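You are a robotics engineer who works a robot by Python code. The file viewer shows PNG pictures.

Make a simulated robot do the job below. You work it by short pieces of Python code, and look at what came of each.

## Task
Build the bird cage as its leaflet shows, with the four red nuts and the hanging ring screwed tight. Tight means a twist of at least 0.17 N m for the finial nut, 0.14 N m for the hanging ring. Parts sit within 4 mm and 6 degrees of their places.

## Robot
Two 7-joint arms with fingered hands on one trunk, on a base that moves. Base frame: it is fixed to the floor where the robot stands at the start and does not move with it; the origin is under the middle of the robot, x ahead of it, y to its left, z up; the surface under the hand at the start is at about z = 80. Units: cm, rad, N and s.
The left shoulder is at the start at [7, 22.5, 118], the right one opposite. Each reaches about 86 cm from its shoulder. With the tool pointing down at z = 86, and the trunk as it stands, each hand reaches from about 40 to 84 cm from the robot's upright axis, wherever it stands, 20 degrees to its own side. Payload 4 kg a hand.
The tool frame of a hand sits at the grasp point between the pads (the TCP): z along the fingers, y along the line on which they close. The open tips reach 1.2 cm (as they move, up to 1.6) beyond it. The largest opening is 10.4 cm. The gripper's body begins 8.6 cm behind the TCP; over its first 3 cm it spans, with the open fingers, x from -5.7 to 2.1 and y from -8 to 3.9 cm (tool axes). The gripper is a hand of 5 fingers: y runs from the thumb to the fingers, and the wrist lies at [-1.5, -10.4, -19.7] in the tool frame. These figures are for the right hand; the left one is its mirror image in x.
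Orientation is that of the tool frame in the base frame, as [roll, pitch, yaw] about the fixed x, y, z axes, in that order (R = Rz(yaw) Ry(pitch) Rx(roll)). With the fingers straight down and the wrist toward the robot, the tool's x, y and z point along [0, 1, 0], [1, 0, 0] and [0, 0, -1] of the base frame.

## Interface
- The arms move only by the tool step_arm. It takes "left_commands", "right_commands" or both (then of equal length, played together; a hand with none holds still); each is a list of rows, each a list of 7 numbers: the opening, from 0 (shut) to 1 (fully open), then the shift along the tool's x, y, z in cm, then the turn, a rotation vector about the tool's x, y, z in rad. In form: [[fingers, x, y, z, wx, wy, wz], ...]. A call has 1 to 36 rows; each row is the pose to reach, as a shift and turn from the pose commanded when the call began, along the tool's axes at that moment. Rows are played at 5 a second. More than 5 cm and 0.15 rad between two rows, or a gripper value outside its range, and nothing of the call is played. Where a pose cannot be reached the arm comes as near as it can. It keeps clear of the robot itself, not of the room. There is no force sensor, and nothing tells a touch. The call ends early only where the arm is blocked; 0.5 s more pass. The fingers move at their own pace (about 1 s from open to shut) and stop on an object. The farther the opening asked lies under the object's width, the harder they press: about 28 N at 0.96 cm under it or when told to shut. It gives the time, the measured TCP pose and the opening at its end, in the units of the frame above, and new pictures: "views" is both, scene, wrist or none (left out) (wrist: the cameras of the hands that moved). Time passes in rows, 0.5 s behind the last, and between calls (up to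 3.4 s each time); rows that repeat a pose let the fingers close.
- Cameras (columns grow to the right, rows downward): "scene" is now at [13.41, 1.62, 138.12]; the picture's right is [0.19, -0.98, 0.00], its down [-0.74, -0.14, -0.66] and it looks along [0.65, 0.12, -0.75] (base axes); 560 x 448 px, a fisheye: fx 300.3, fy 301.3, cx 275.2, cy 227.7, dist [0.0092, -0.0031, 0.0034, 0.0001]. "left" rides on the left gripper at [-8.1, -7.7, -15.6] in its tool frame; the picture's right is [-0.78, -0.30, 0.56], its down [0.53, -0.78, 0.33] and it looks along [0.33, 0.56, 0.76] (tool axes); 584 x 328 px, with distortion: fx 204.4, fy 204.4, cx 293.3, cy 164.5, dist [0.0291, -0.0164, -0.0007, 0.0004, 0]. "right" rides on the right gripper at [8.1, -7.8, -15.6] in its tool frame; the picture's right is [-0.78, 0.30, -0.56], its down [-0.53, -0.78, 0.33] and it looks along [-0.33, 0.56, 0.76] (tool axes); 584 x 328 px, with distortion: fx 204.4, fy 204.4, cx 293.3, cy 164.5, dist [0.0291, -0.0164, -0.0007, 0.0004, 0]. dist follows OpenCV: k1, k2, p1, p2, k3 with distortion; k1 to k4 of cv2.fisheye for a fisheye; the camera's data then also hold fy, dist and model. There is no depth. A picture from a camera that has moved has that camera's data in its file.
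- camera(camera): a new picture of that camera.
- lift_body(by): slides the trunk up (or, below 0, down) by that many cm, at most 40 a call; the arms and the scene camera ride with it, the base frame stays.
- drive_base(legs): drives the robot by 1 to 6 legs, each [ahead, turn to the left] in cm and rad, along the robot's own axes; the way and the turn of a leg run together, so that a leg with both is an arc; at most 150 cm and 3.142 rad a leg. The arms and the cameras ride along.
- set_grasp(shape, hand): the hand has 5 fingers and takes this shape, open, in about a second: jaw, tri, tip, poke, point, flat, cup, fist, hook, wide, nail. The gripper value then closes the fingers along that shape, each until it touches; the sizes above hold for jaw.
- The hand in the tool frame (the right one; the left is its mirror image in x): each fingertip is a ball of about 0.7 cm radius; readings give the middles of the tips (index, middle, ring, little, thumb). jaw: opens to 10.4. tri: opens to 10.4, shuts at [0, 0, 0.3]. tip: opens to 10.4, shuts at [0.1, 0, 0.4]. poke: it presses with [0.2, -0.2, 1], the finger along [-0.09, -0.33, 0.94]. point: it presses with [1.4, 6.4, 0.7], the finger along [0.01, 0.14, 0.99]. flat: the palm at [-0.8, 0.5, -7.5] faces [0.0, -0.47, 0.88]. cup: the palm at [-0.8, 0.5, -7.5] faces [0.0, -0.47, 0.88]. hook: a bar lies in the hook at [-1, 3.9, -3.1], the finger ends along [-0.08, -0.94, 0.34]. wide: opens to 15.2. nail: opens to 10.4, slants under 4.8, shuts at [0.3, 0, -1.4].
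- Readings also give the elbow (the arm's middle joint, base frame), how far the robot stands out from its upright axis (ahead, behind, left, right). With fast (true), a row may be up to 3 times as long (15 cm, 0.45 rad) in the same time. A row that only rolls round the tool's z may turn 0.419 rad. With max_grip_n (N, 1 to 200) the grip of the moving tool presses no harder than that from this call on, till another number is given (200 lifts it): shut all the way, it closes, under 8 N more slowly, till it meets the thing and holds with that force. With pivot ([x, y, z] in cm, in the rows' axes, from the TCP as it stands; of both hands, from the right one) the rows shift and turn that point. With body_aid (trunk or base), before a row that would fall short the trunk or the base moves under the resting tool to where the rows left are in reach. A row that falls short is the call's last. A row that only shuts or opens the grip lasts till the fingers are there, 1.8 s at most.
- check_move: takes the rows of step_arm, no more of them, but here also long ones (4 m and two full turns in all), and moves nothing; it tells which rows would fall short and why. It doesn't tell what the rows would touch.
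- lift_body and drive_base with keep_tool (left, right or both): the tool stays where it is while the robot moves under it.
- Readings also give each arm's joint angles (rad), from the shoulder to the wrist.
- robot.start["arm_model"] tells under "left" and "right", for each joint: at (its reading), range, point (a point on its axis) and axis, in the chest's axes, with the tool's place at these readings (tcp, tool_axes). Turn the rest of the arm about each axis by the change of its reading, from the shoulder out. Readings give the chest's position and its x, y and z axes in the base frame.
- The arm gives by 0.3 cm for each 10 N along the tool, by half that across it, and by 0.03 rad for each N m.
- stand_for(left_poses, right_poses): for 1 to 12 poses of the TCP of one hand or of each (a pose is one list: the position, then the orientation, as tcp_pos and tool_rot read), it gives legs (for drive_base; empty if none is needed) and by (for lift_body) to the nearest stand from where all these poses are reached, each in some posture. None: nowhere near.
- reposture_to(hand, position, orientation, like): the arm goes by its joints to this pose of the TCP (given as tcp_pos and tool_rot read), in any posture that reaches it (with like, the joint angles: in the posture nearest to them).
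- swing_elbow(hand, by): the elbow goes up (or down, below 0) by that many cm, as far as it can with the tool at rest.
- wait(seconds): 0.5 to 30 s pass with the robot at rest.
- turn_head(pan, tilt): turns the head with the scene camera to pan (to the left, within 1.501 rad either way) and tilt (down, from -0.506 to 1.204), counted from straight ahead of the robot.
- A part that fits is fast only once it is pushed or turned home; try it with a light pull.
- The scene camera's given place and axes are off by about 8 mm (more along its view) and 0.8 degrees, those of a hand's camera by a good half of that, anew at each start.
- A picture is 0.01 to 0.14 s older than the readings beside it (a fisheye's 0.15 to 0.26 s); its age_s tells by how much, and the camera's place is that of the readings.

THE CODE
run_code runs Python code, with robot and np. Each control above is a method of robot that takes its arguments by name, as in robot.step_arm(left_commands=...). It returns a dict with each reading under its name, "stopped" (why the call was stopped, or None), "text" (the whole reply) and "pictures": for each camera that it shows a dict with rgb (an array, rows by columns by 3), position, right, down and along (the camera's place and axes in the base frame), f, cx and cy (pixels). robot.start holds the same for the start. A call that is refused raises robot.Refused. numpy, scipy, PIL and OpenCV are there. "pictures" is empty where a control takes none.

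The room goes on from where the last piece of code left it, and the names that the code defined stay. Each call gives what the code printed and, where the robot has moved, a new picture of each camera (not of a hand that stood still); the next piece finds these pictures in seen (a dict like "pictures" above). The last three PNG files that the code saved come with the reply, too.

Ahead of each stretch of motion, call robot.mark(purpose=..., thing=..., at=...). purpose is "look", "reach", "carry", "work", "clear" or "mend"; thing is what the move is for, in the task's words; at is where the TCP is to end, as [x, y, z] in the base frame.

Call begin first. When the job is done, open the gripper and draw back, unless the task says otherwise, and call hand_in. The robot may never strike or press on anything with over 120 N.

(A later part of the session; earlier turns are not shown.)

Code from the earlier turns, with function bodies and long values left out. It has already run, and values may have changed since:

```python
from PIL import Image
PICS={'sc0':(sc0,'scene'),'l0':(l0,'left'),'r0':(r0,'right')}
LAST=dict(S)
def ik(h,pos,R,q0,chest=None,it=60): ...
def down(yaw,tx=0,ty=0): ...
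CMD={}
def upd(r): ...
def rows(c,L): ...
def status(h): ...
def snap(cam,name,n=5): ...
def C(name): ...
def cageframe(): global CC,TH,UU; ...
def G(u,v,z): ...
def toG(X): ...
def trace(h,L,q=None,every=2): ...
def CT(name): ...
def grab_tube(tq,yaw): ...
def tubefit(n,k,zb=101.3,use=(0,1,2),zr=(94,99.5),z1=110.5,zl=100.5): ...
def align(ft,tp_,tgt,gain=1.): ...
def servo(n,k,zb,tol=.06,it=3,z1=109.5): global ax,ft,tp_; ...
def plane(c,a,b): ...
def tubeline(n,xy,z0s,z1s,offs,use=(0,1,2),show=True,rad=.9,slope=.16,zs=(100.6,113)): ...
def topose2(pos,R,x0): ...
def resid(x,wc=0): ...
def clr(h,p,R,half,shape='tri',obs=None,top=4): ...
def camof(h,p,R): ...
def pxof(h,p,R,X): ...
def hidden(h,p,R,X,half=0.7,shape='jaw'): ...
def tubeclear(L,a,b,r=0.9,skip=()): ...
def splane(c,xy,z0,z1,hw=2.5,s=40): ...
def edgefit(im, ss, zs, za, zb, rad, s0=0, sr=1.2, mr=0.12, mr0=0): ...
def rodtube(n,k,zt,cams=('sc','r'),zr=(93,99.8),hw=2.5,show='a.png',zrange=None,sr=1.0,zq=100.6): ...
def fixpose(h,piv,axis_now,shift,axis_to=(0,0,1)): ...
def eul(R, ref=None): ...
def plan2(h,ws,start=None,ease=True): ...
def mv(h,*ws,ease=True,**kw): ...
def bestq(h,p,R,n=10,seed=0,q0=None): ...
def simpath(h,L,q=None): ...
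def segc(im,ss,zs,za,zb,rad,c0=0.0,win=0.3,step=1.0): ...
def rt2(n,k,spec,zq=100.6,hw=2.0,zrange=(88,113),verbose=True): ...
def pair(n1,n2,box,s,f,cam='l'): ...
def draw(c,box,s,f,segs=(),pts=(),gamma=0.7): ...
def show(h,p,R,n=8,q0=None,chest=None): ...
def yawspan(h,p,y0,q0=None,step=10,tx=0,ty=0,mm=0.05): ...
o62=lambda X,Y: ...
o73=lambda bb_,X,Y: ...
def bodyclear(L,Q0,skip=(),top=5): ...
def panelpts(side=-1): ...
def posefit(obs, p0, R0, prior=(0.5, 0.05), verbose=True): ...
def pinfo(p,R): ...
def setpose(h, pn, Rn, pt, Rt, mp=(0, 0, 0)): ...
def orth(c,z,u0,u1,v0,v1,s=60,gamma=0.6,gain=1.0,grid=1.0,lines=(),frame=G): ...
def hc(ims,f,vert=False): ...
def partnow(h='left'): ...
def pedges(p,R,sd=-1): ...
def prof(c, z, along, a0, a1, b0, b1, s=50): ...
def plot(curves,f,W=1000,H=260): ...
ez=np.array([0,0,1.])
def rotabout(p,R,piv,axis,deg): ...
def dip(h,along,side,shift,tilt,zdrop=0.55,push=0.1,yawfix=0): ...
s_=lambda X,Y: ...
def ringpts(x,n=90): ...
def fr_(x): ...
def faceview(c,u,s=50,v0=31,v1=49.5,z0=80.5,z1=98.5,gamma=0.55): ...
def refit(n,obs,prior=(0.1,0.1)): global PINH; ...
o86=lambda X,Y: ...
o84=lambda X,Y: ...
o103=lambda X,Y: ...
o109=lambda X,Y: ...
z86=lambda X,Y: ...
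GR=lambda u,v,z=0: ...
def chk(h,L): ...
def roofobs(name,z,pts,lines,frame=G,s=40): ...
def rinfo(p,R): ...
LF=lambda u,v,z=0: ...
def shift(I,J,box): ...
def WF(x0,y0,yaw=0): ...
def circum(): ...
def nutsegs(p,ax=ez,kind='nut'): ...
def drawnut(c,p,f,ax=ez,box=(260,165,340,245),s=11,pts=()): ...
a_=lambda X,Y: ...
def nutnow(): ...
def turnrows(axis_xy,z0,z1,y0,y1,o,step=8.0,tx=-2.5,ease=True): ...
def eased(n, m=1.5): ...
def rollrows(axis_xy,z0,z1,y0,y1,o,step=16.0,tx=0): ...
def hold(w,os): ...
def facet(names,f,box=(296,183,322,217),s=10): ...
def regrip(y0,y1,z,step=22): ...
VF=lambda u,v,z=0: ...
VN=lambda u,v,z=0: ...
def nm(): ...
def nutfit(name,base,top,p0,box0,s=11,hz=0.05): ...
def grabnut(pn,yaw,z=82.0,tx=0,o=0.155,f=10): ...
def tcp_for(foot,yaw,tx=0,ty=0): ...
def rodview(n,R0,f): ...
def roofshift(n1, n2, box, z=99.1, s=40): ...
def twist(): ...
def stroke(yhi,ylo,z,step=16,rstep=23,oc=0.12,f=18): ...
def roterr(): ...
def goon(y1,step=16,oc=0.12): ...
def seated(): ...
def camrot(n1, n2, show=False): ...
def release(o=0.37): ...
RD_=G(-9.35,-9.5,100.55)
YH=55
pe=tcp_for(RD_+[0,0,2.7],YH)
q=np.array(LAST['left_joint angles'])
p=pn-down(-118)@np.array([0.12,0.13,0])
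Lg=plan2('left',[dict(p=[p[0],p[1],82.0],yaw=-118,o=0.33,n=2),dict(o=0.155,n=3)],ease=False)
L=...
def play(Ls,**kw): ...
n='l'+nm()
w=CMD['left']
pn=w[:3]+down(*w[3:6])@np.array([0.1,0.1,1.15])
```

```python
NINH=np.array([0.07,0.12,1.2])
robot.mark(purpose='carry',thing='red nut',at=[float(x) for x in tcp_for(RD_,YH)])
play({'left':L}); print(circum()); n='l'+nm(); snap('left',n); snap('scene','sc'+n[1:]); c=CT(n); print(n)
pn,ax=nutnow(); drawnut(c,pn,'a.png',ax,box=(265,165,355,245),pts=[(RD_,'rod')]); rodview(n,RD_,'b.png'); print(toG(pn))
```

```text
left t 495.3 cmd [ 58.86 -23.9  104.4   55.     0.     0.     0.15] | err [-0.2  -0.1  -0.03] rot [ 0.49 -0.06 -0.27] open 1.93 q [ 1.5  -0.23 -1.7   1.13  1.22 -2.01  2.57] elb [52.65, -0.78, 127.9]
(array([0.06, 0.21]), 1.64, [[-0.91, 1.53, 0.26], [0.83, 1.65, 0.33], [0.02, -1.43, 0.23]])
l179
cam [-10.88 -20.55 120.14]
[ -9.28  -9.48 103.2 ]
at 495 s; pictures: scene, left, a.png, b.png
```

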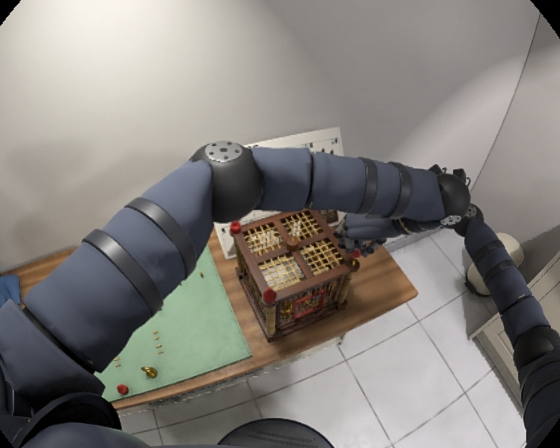

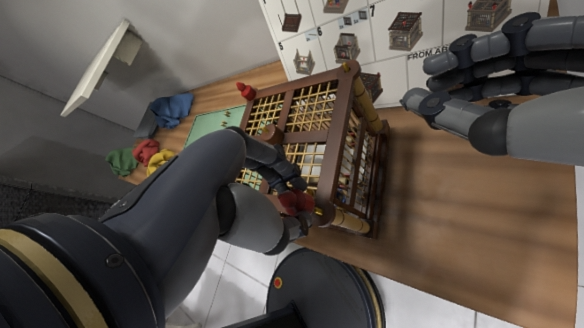

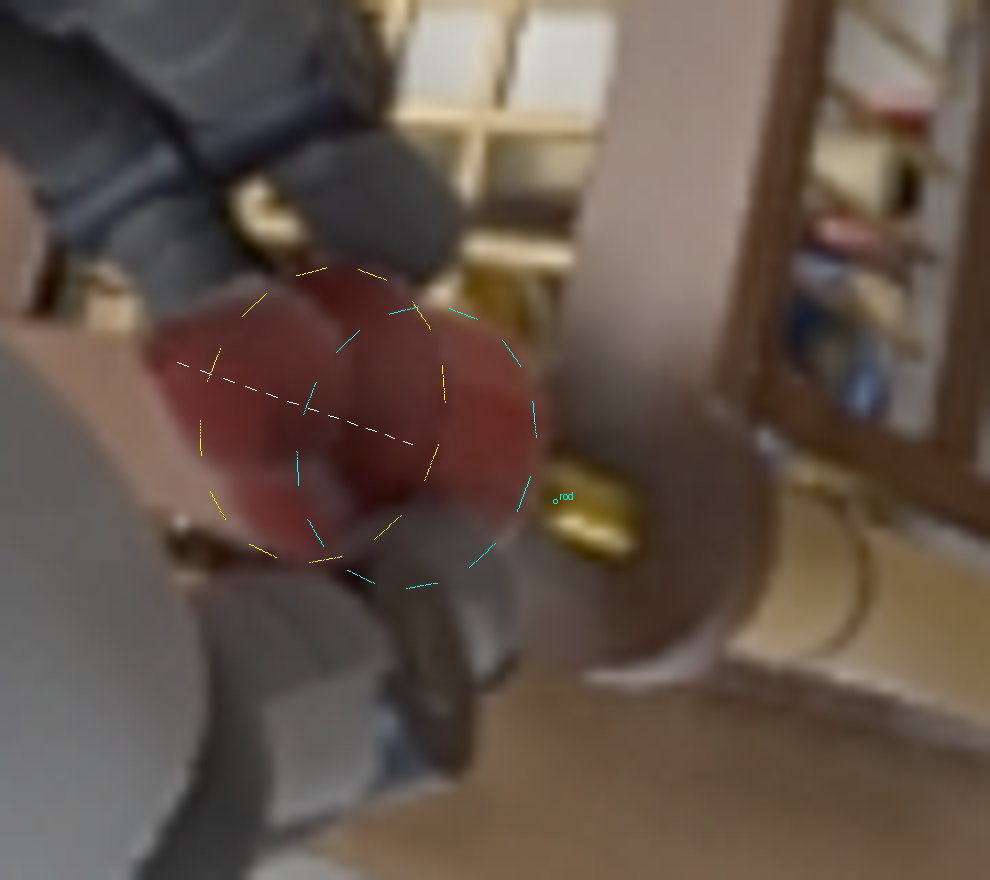

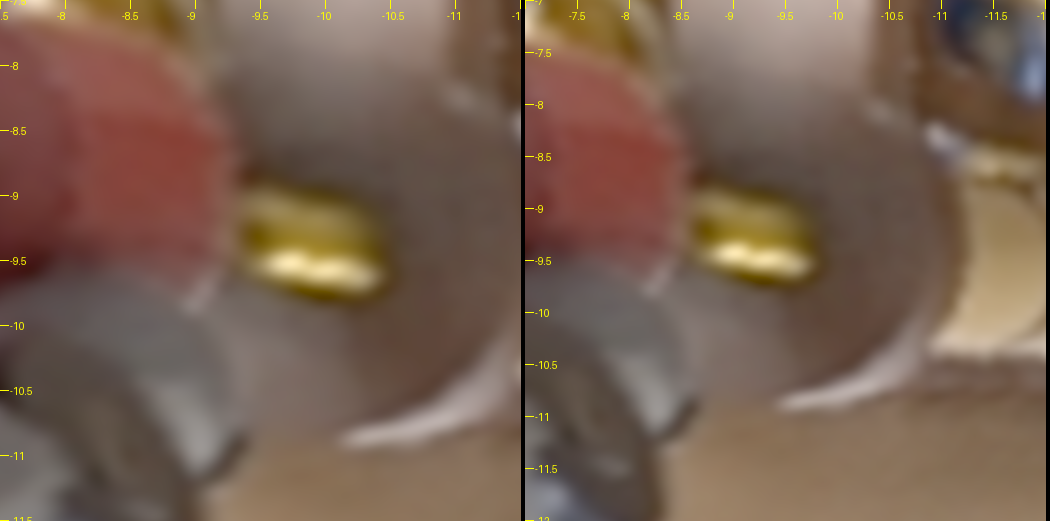

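```python
NINH=np.array([0.05,0.1,1.22]); RD_=G(-9.3,-9.58,100.55); nh=n; YH=52
mv('left',dict(p=tcp_for(RD_+[0,0,0.35],YH),yaw=YH,n=3)); n='l'+nm(); snap('left',n); snap('scene','sc'+n[1:])
print(roofshift(nh,n,(-4,1,-8,-3),z=99.2),roofshift(nh,n,(1.5,8,-8,-2),z=99.2))
hc([orth(CT(k),99.3,-12,-3,-13,-4,57,0.6,1.2,0.5) for k in (nh,n)],'b.png')
hc([draw(C('sc'+k[1:]),(335,235,375,285),12,'/tmp/t.png',gamma=0.6) for k in (nh,n)],'c.png')
```

```text
left t 496.4 cmd [ 58.86 -23.97 102.12  52.     0.     0.     0.15] | err [-0.15  0.02 -0.09] rot [ 0.16  0.17 -0.19] open 1.86 q [ 1.46 -0.23 -1.73  1.14  1.18 -1.96  2.54] elb [52.45, -0.62, 126.95]
[0.05 0.1  0.65] [0.12 0.15 0.75]
at 496 s; pictures: scene, left, b.png, t.png, c.png
```

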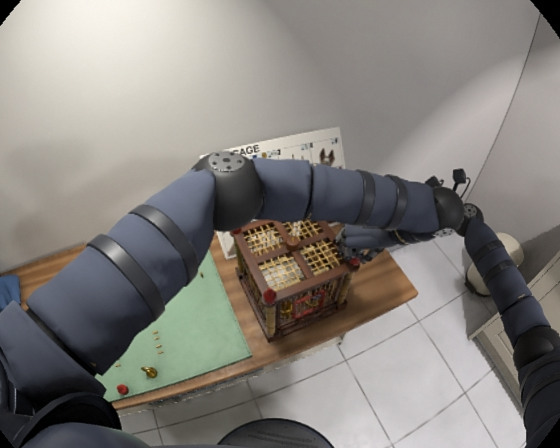

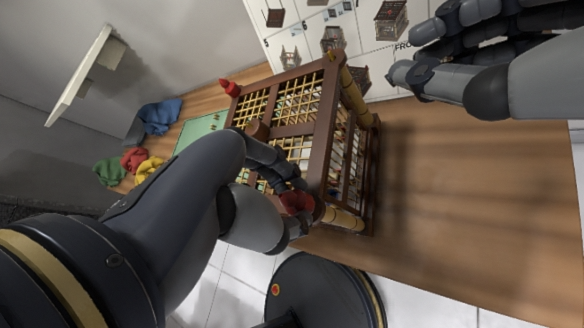

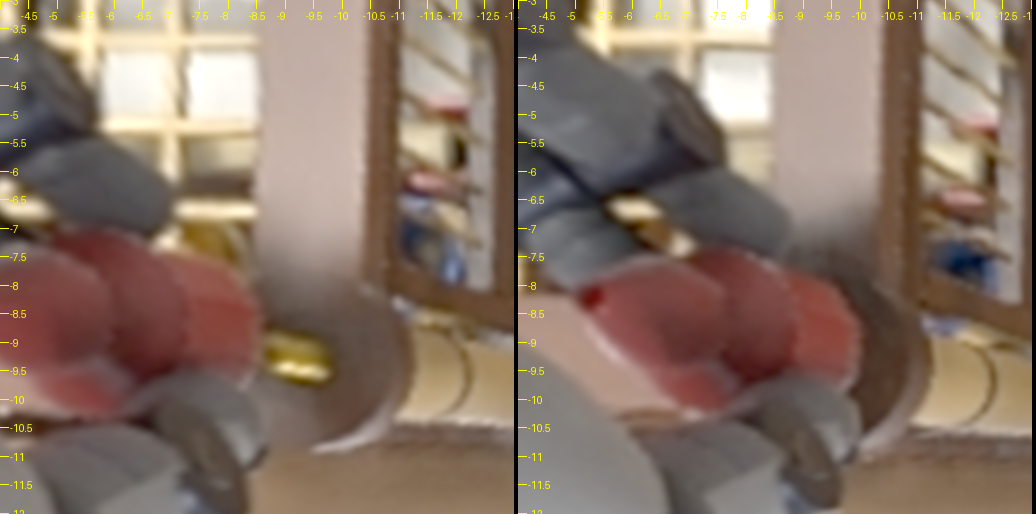

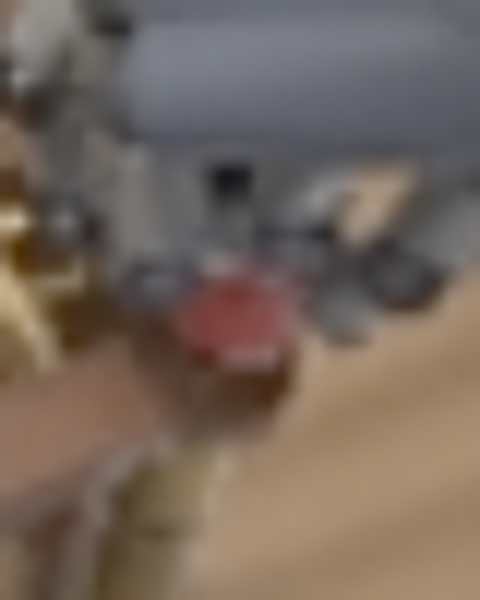

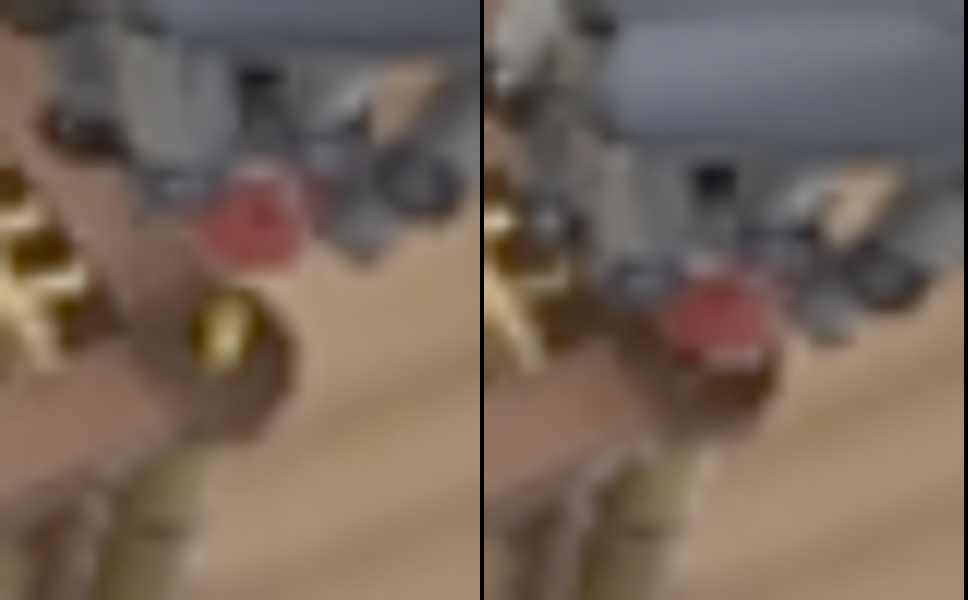

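```python
RD_=G(-9.27,-9.53,100.55); n0=n; p=tcp_for(RD_,YH)
mv('left',dict(p=[p[0],p[1],101.65],n=2),dict(z=101.15,n=2),ease=False); print(circum()); n='l'+nm(); snap('left',n)
hc([drawnut(CT(k),PICS[k][0]['cmd']['left'][:3]+down(YH)@NINH,'/tmp/t.png',ez,box=(270,170,335,235),s=8) for k in (n0,n)],'a.png')
print(roofshift(n0,n,(-4,1,-8,-3),z=99.2))
```

```text
left t 497.3 cmd [ 58.87 -23.91 101.15  52.     0.     0.     0.15] | err [-0.24 -0.03 -0.01] rot [ 0.12  0.12 -0.19] open 1.86 q [ 1.45 -0.23 -1.74  1.13  1.17 -1.95  2.54] elb [52.19, -0.76, 126.35]
(array([0.02, 0.16]), 1.67, [[-0.88, 1.56, 0.37], [0.85, 1.6, 0.45], [0.02, -1.51, 0.27]])
[-0.08 -0.18  0.89]
at 497 s; pictures: scene, left, t.png, a.png
```

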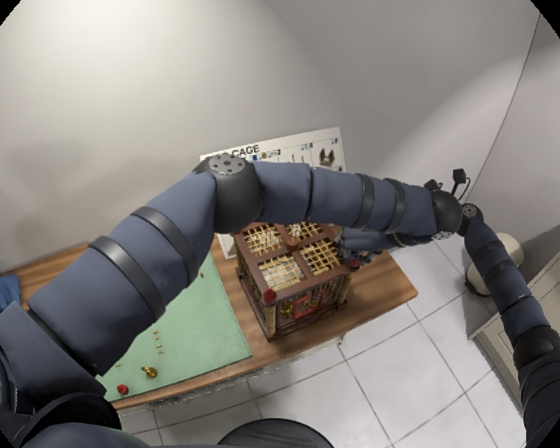

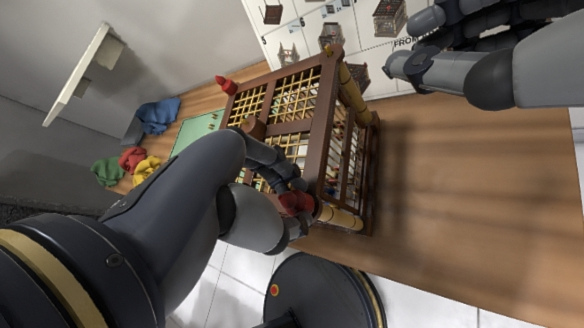

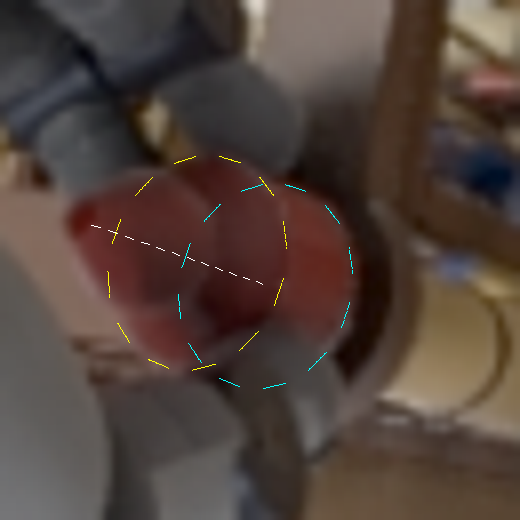

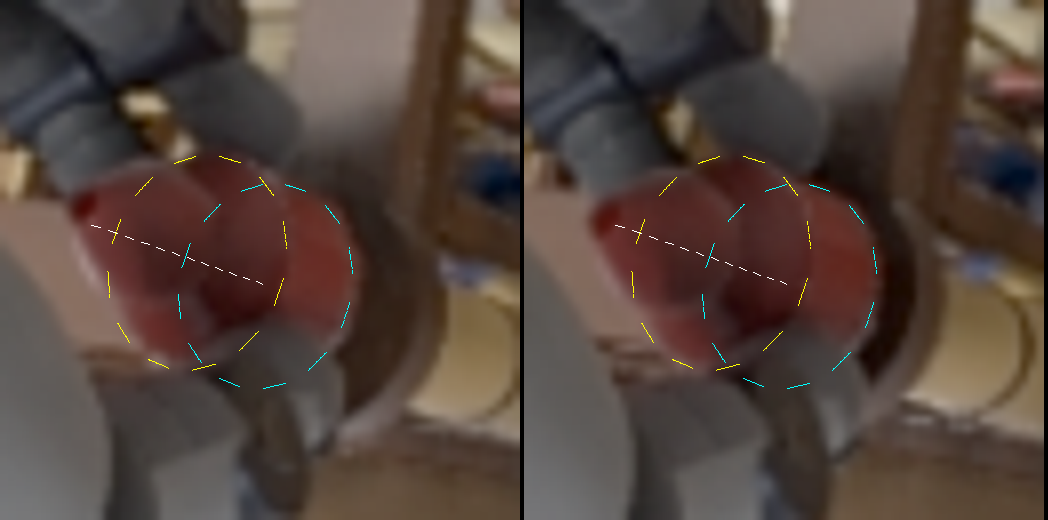

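```python
AX=G(-9.28,-9.58,0)[:2]; NINH=np.array([0.08,0.12,1.22])
L=[np.r_[CMD['left'][:2],100.95,CMD['left'][3:]]]+rollrows(AX,100.92,100.72,YH,-180,0.155,step=11); chk('left',L)
robot.mark(purpose='work',thing='red nut',at=[float(AX[0]),float(AX[1]),100.5])
play({'left':L}); print(circum()); n='l'+nm(); snap('left',n); print(n); nref=n
w=CMD['left']; drawnut(CT(n),w[:3]+down(*w[3:6])@NINH,'a.png',ez,box=(270,170,335,235),s=8)
orth(CT(n),99.25,-13,-3,-14,-4,70,0.6,1.2,0.5).save('b.png'); print(toG(CT(n)['position']))
```

```text
every row is in reach
left fingertips at the last pose, as now bent (base frame): [[57.3, -22.9, 100.2], [57.3, -24.7, 100.2], [59.3, -26.3, 107.2], [59.4, -27.5, 107.7], [60.4, -23.8, 100.3]]
left t 502.5 cmd [  59.02  -23.77  100.72 -180.      0.      0.      0.15] | err [-0.2   0.06  0.18] rot [-0.17  0.09  0.1 ] open 2.02 q [ 1.38 -0.17 -1.57  0.59  2.01 -1.75 -2.06] elb [53.25, 0.61, 125.19]
(array([0.02, 0.21]), 1.69, [[-0.89, 1.64, 0.3], [0.92, 1.64, 0.31], [-0.1, -1.48, 0.22]])
l182
[  0.71  -4.54 116.46]
at 502 s; pictures: scene, left, a.png, b.png
```

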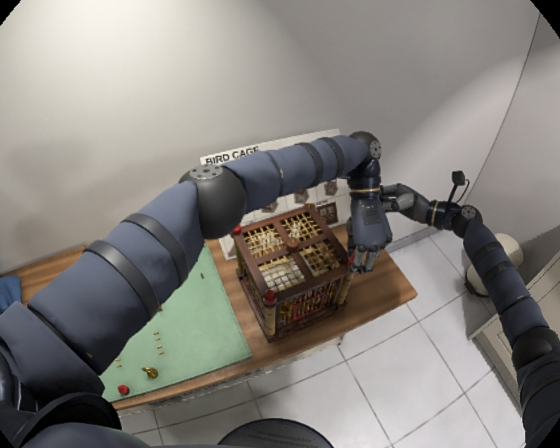

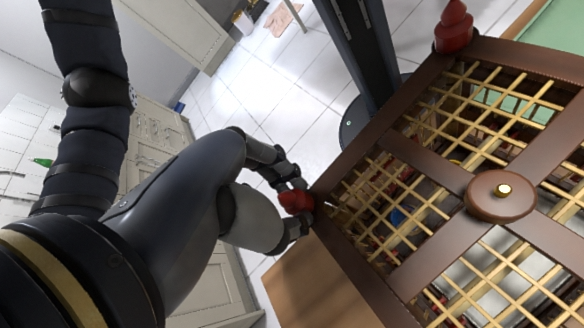

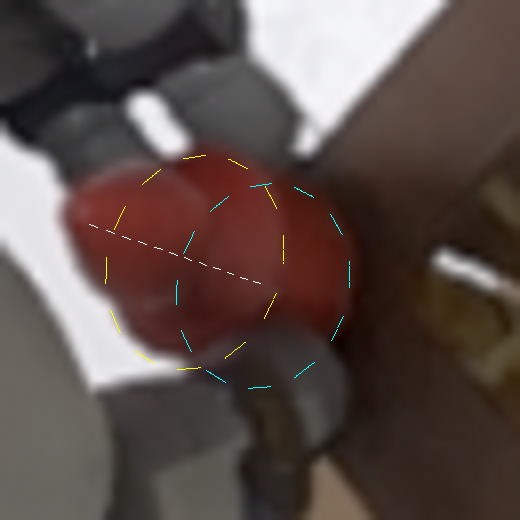

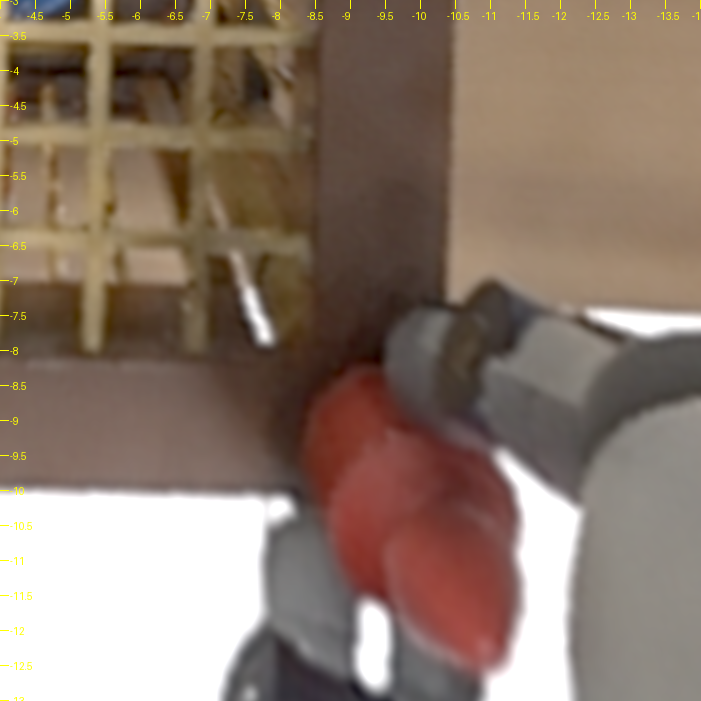

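```python
mv('left',dict(d=[0,0,0.35],n=2),ease=False); n='l'+nm(); snap('left',n); print(roofshift(nref,n,(-6,-1,-8,-3),z=99.2)); camrot(nref,n)
hc([draw(CT(k),(272,175,347,235),7,'/tmp/t.png',gamma=0.55) for k in (nref,n)],'a.png')
```

```text
left t 503.1 cmd [  59.02  -23.77  101.07 -180.      0.      0.      0.15] | err [-0.1   0.09 -0.05] rot [-0.06  0.09  0.05] open 2.04 q [ 1.39 -0.17 -1.57  0.59  2.01 -1.75 -2.05] elb [53.25, 0.61, 125.19]
[-0.08 -0.    0.97]
l182 l183 pts 72 0 rot [ 0.02 -0.01 -0.12] tcp shift [ 0.01  0.17 -0.25] med res 0.04
at 503 s; pictures: scene, t.png, a.png
```

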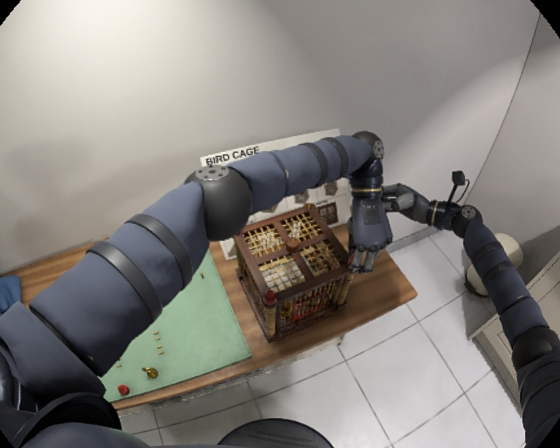

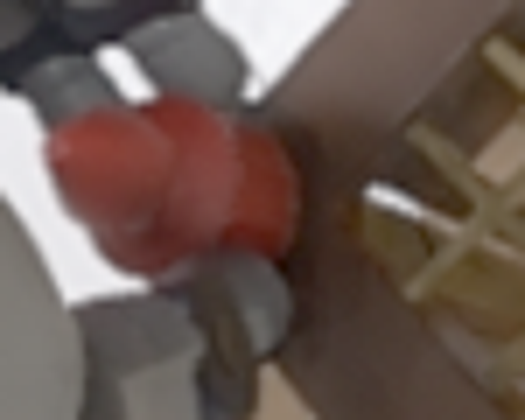

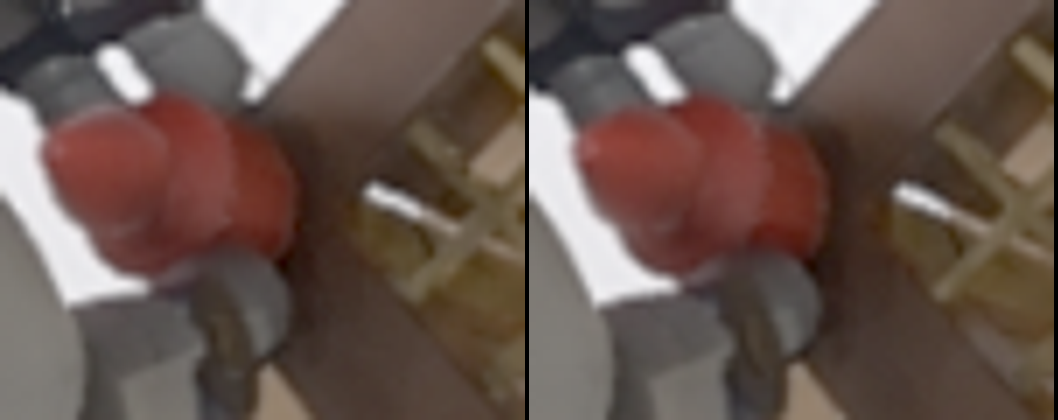

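```python
NINH=np.array([0.12,0.14,1.2])
def seated(): return twist()>0.3
S=[]
for k,z in enumerate((100.68,100.65,100.62,100.58)):
    S.append(stroke(50,-182,z,oc=0.135,f=14)); print(roofshift(nref,S[-1],(-6,-1,-8,-3),z=99.2),roterr())
    if seated(): break
facet(S,'a.png')
```

```text
left t 511.7 cmd [  59.05  -23.74  100.68 -182.      0.      0.      0.14] | err [-0.21 -0.1   0.01] rot [-0.52 -0.13 -0.13] open 1.56 q [ 1.38 -0.18 -1.58  0.57  2.   -1.76 -2.1 ] elb [52.85, 0.73, 124.89]
l184 twist -0.12 (array([0. , 0.1]), 1.63, [[-0.88, 1.47, 0.41], [0.76, 1.54, 0.34], [0.06, -1.53, 0.3]])
[-0.02  0.05  0.93] -0.13
left t 520.5 cmd [  59.05  -23.74  100.65 -182.      0.      0.      0.14] | err [-0.22 -0.05  0.08] rot [-0.1   0.27 -0.3 ] open 1.11 q [ 1.38 -0.2  -1.58  0.55  2.   -1.77 -2.11] elb [52.56, 0.2, 124.99]
l185 twist -0.04 (array([0.14, 0.05]), 1.53, [[-0.96, 1.11, 0.49], [0.93, 1.36, 0.36], [0.03, -1.48, 0.34]])
[-0.08  0.02  0.91] -0.3
left t 530.0 cmd [  59.05  -23.74  100.62 -182.      0.      0.      0.14] | err [-0.19 -0.05  0.05] rot [-0.23  0.1  -0.13] open 1.31 q [ 1.37 -0.2  -1.56  0.54  1.97 -1.77 -2.11] elb [52.35, 0.07, 124.9]
l186 twist -0.04 (array([0.03, 0.12]), 1.48, [[-0.89, 1.28, 0.38], [0.79, 1.39, 0.32], [-0.01, -1.36, 0.31]])
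[-0.05  0.02  0.92] -0.13
left t 539.7 cmd [  59.05  -23.74  100.58 -182.      0.      0.      0.14] | err [-0.12 -0.02  0.11] rot [ 0.06  0.15 -0.25] open 1.37 q [ 1.38 -0.2  -1.58  0.53  2.   -1.77 -2.11] elb [52.44, -0.22, 125.02]
l187 twist -0.05 (array([0.03, 0.1 ]), 1.58, [[-0.83, 1.43, 0.4], [0.85, 1.45, 0.43], [0.06, -1.48, 0.27]])
[-0.02 -0.08  0.94] -0.25
at 540 s; pictures: scene, left, a.png
```

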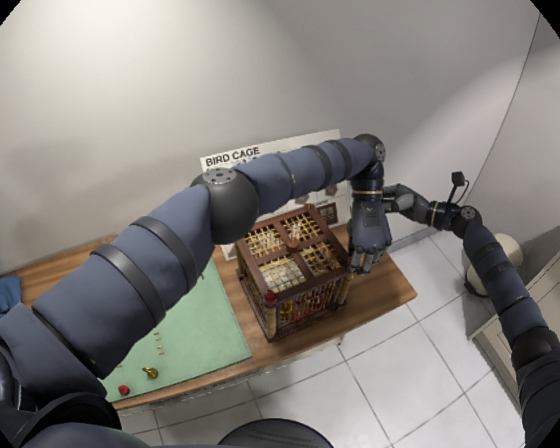

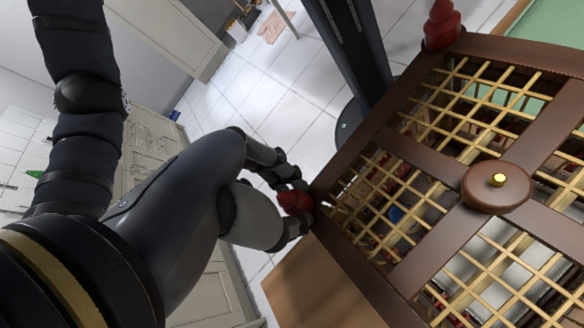

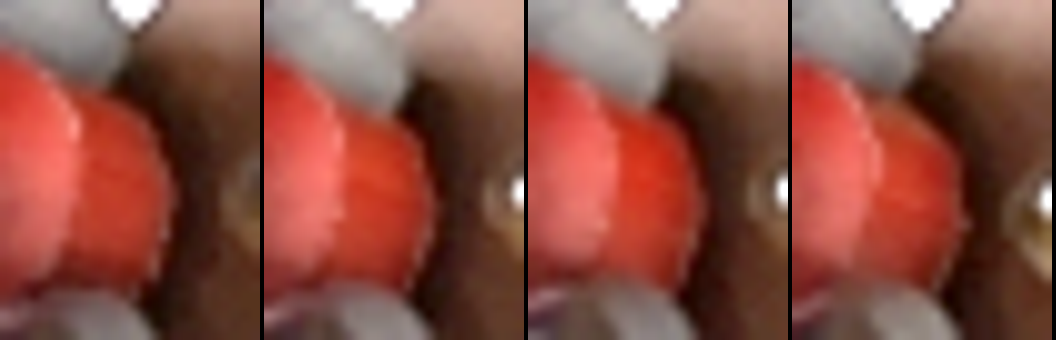

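```python
S=[stroke(50,-182,100.55,oc=0.135,f=14)]; print(roterr())
if not seated():
    S.append(stroke(50,-66,100.52,oc=0.135,f=14)); print(roterr())
    for y in (-124,-182):
        if not seated(): S.append(goon(y,step=14,oc=0.135))
facet(S,'a.png')
```

```text
left t 548.2 cmd [  59.05  -23.74  100.55 -182.      0.      0.      0.14] | err [ 0.03  0.08 -0.25] rot [ 0.06 -0.04 -0.07] open 1.34 q [ 1.37 -0.21 -1.58  0.52  1.98 -1.77 -2.12] elb [52.3, -0.21, 125.06]
l188 twist -0.04 (array([0.04, 0.1 ]), 1.58, [[-0.87, 1.39, 0.49], [0.91, 1.42, 0.44], [0.06, -1.48, 0.27]])
-0.07
left t 555.9 cmd [ 58.74 -23.77 100.52 -66.     0.     0.     0.14] | err [-0.18  0.06 -0.06] rot [ 0.31 -0.05 -0.05] open 1.44 q [ 1.49  0.32 -1.82  1.7   0.99 -0.8   0.8 ] elb [57.95, 16.21, 128.36]
l189 twist -0.02 (array([0.08, 0.11]), 1.59, [[-0.87, 1.39, 0.49], [0.95, 1.44, 0.29], [0.06, -1.48, 0.27]])
-0.05
left t 557.6 cmd [  58.88  -23.67  100.52 -124.      0.      0.      0.14] | err [-0.19 -0.1  -0.11] rot [-0.2  -0.14 -0.26] open 1.44 q [ 1.37  0.24 -1.61  1.27  1.95 -1.02 -1.01] elb [57.15, 13.91, 124.82]
l190 twist -0.02 -0.26 (array([0.08, 0.11]), 1.59, [[-0.87, 1.39, 0.49], [0.95, 1.44, 0.29], [0.06, -1.48, 0.27]])
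left t 559.2 cmd [  59.05  -23.74  100.52 -182.      0.      0.      0.14] | err [-0.14  0.06  0.07] rot [ 0.05 -0.09 -0.36] open 1.44 q [ 1.38 -0.2  -1.61  0.55  2.02 -1.76 -2.11] elb [52.73, 0.17, 125.42]
l191 twist -0.02 -0.36 (array([0.08, 0.11]), 1.59, [[-0.87, 1.39, 0.49], [0.95, 1.44, 0.29], [0.06, -1.48, 0.27]])
at 559 s; pictures: scene, a.png
```

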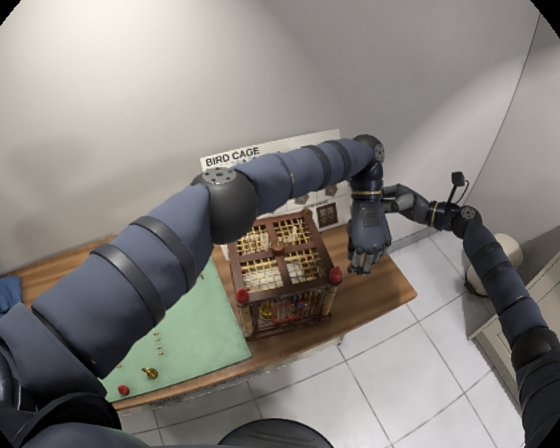

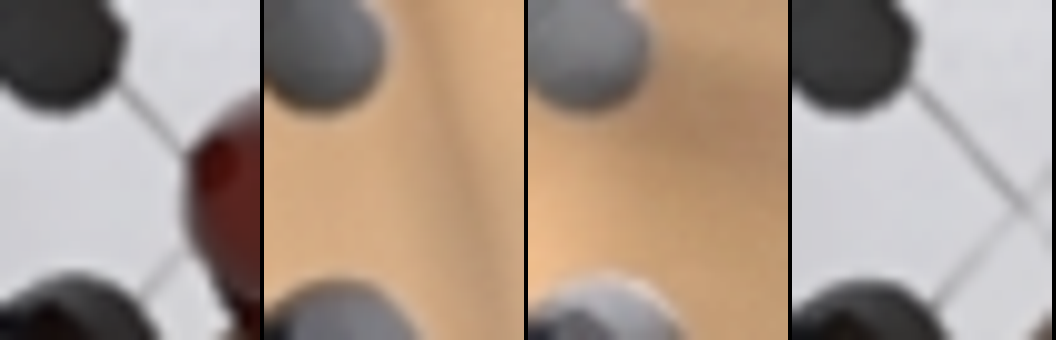

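```python
snap('scene','sc191',n=8); print(S)
O=Image.new('RGB',(584*2,328*2))
for i,k in enumerate(('l187','l188','l189','l191')): O.paste(Image.fromarray(C(k)['rgb']),((i%2)*584,(i//2)*328))
O.save('a.png')
draw(C('sc191'),(190,180,390,360),5,'b.png',gamma=0.6)
orth(C('sc191'),99.3,-18,16,-16,22,26,0.6,1.1,2).save('c.png')
```

```text
['l188', 'l189', 'l190', 'l191']
at 559 s; pictures: a.png, b.png, c.png
```

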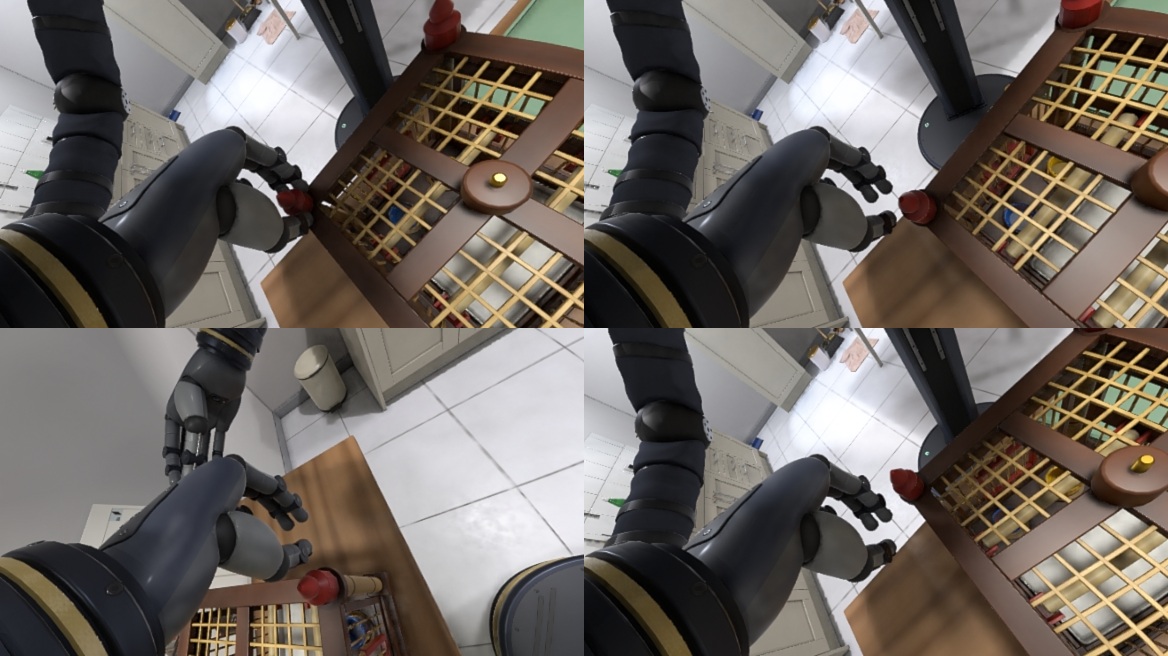

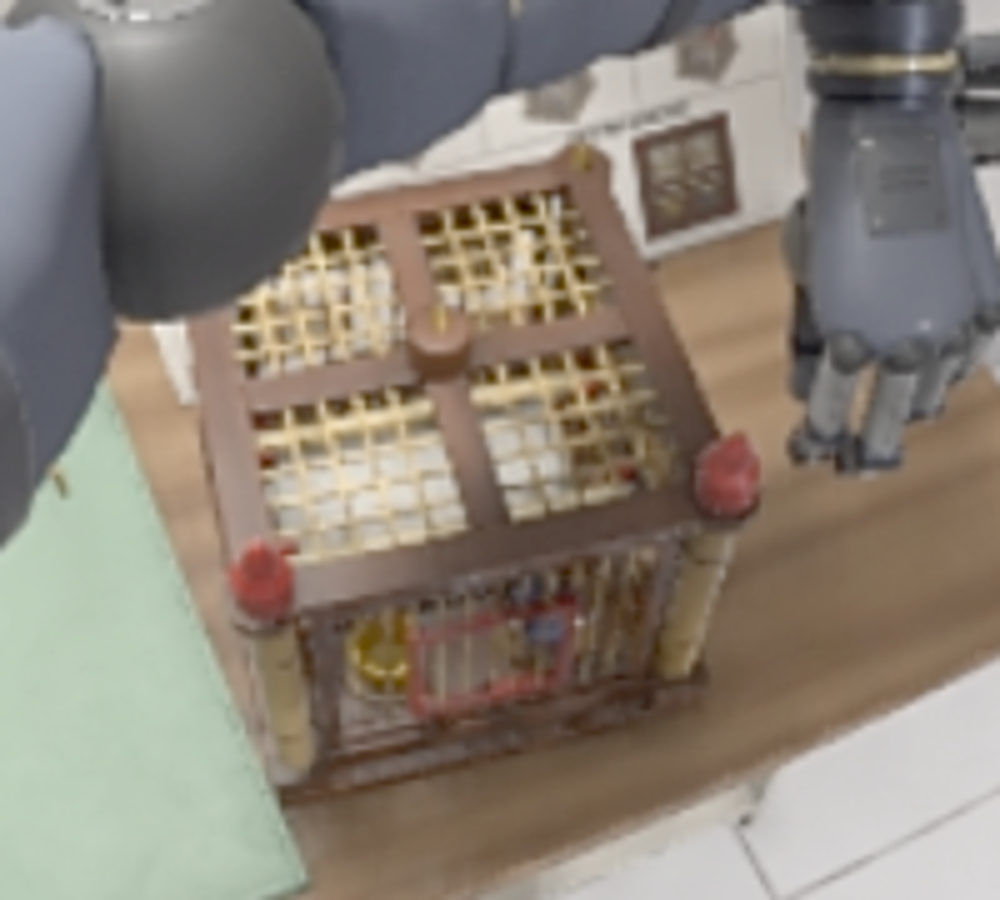

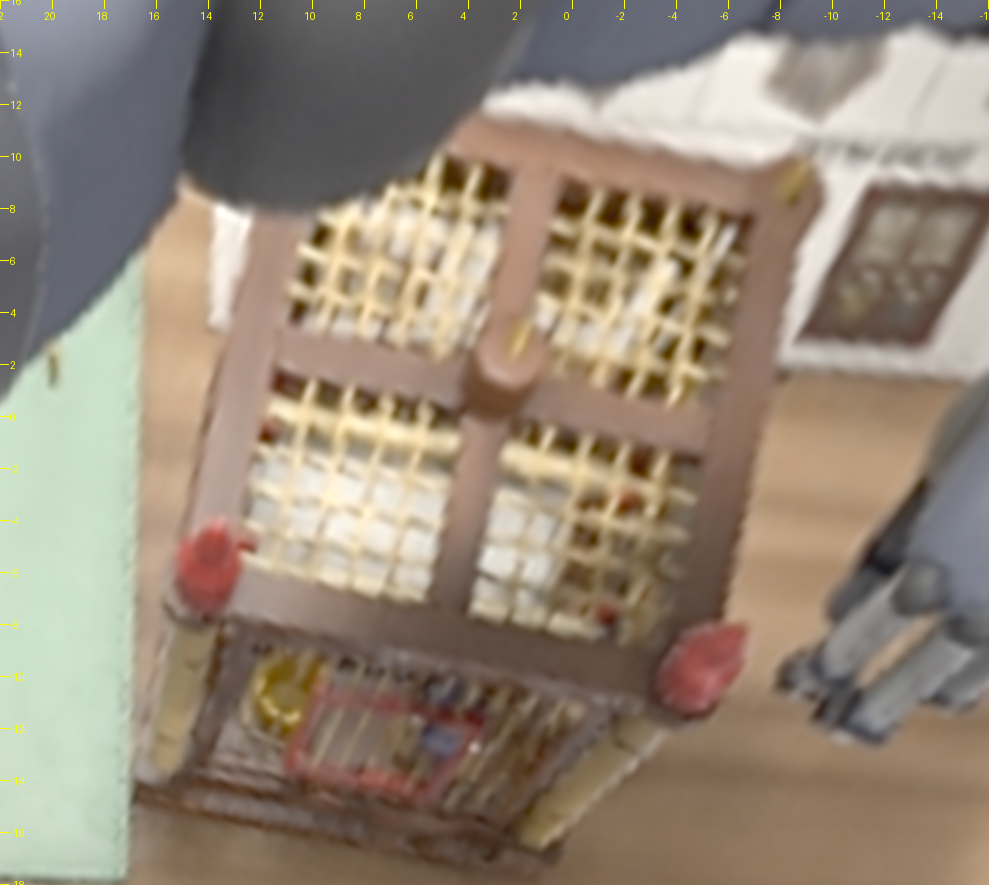

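```python
ims=[draw(CT(k),(268,168,328,238),8,'/tmp/t.png',gamma=0.5) for k in ('l182','l184','l185','l186','l187','l166')]
O=Image.new('RGB',(485*3,565*2))
for i,I in enumerate(ims): O.paste(I,((i%3)*485,(i//3)*565))
O.resize((1164,904)).save('a.png')
hc([orth(C(k),81.5,-16,18,-14,30,11.5,0.6,1.1,2) for k in ('sc176','sc191')],'b.png')
```

```text
at 559 s; pictures: t.png, a.png, b.png
```

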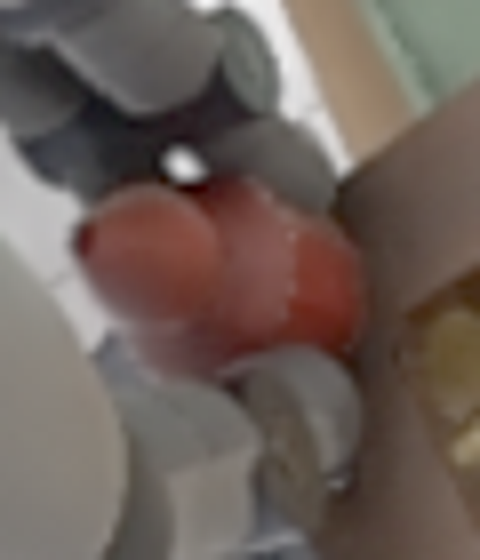

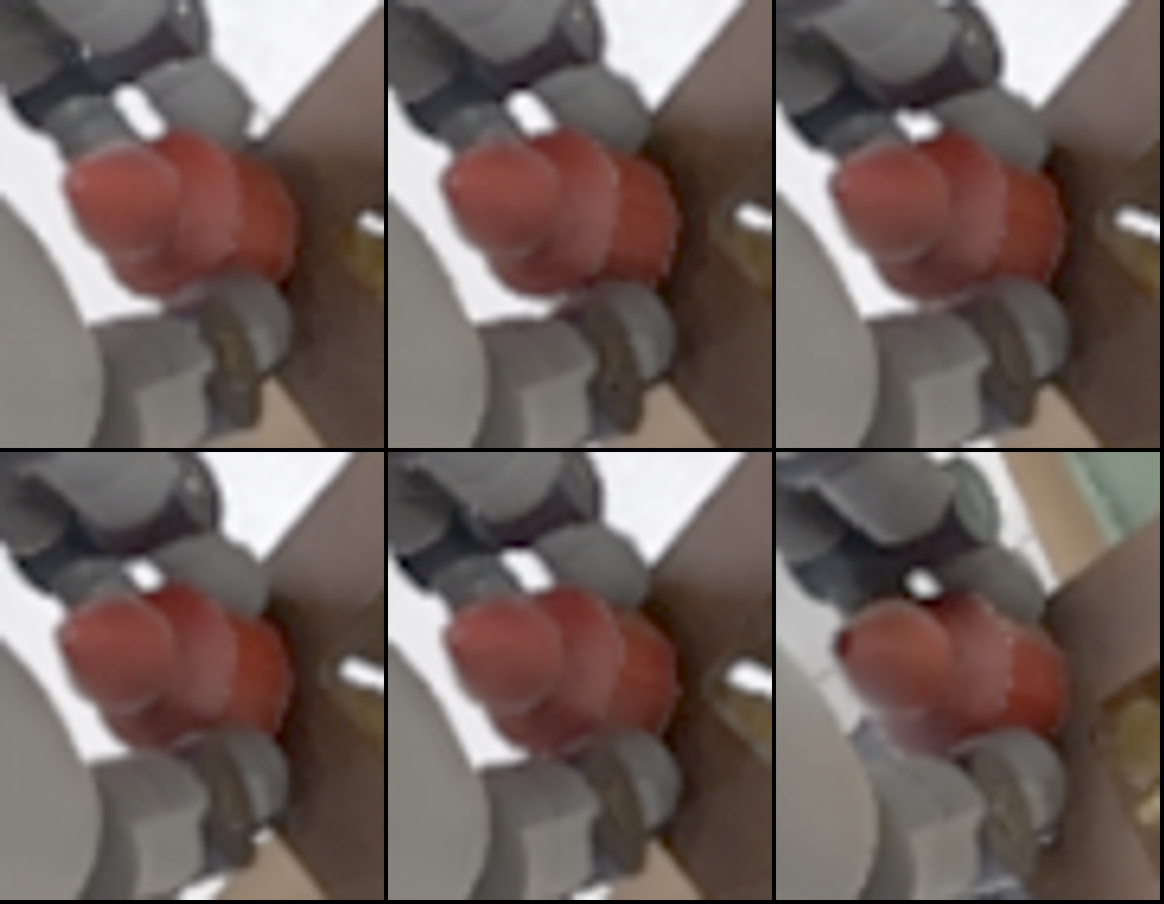

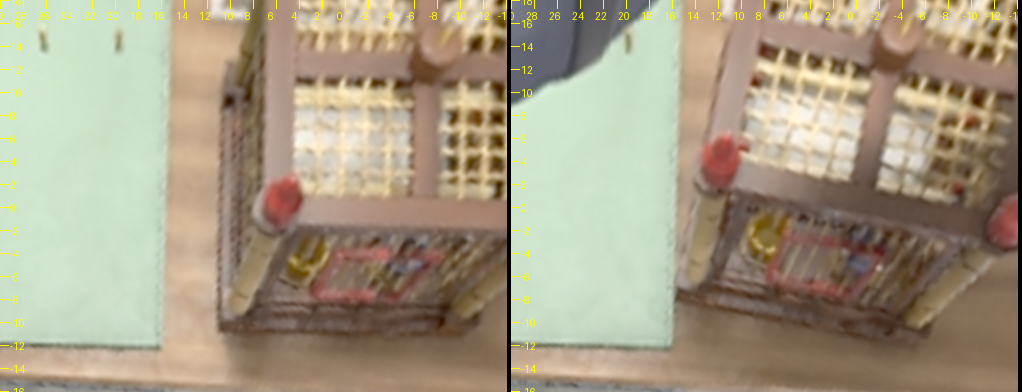

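```python
KP=[G(1.0,2.85,0)[:2],TH-11.2]
def K(u,v,z): a=np.radians(KP[1]); return np.array([KP[0][0]+u*np.cos(a)-v*np.sin(a),KP[0][1]+u*np.sin(a)+v*np.cos(a),z])
def toK(p): a=np.radians(KP[1]); d=np.array(p[:2])-KP[0]; return np.array([d[0]*np.cos(a)+d[1]*np.sin(a),-d[0]*np.sin(a)+d[1]*np.cos(a),p[2]])
orth(CT('l191'),99.3,-12,12,-12,12,40,0.6,1.2,1,frame=K).save('a.png')
snap('right','r191'); draw(C('r191'),(150,150,400,328),4,'b.png',gamma=0.6)
draw(CT('l189'),(170,230,420,328),4,'c.png',gamma=0.55)
print([k for k in robot.start.keys()])
```

```text
['stopped', 'text', 'time_s', 'left_tcp_pos', 'left_tool_rot', 'left_opening', 'left_shape', 'left_fingertips', 'left_joint angles', 'left_elbow', 'right_tcp_pos', 'right_tool_rot', 'right_opening', 'right_shape', 'right_fingertips', 'right_joint angles', 'right_elbow', 'trunk travel left (down, up)', 'robot x, y, heading', 'stands out', 'chest position', 'chest axes', 'head pan, tilt', 'pictures', 'arm_model']
at 559 s; pictures: a.png, b.png, c.png
```

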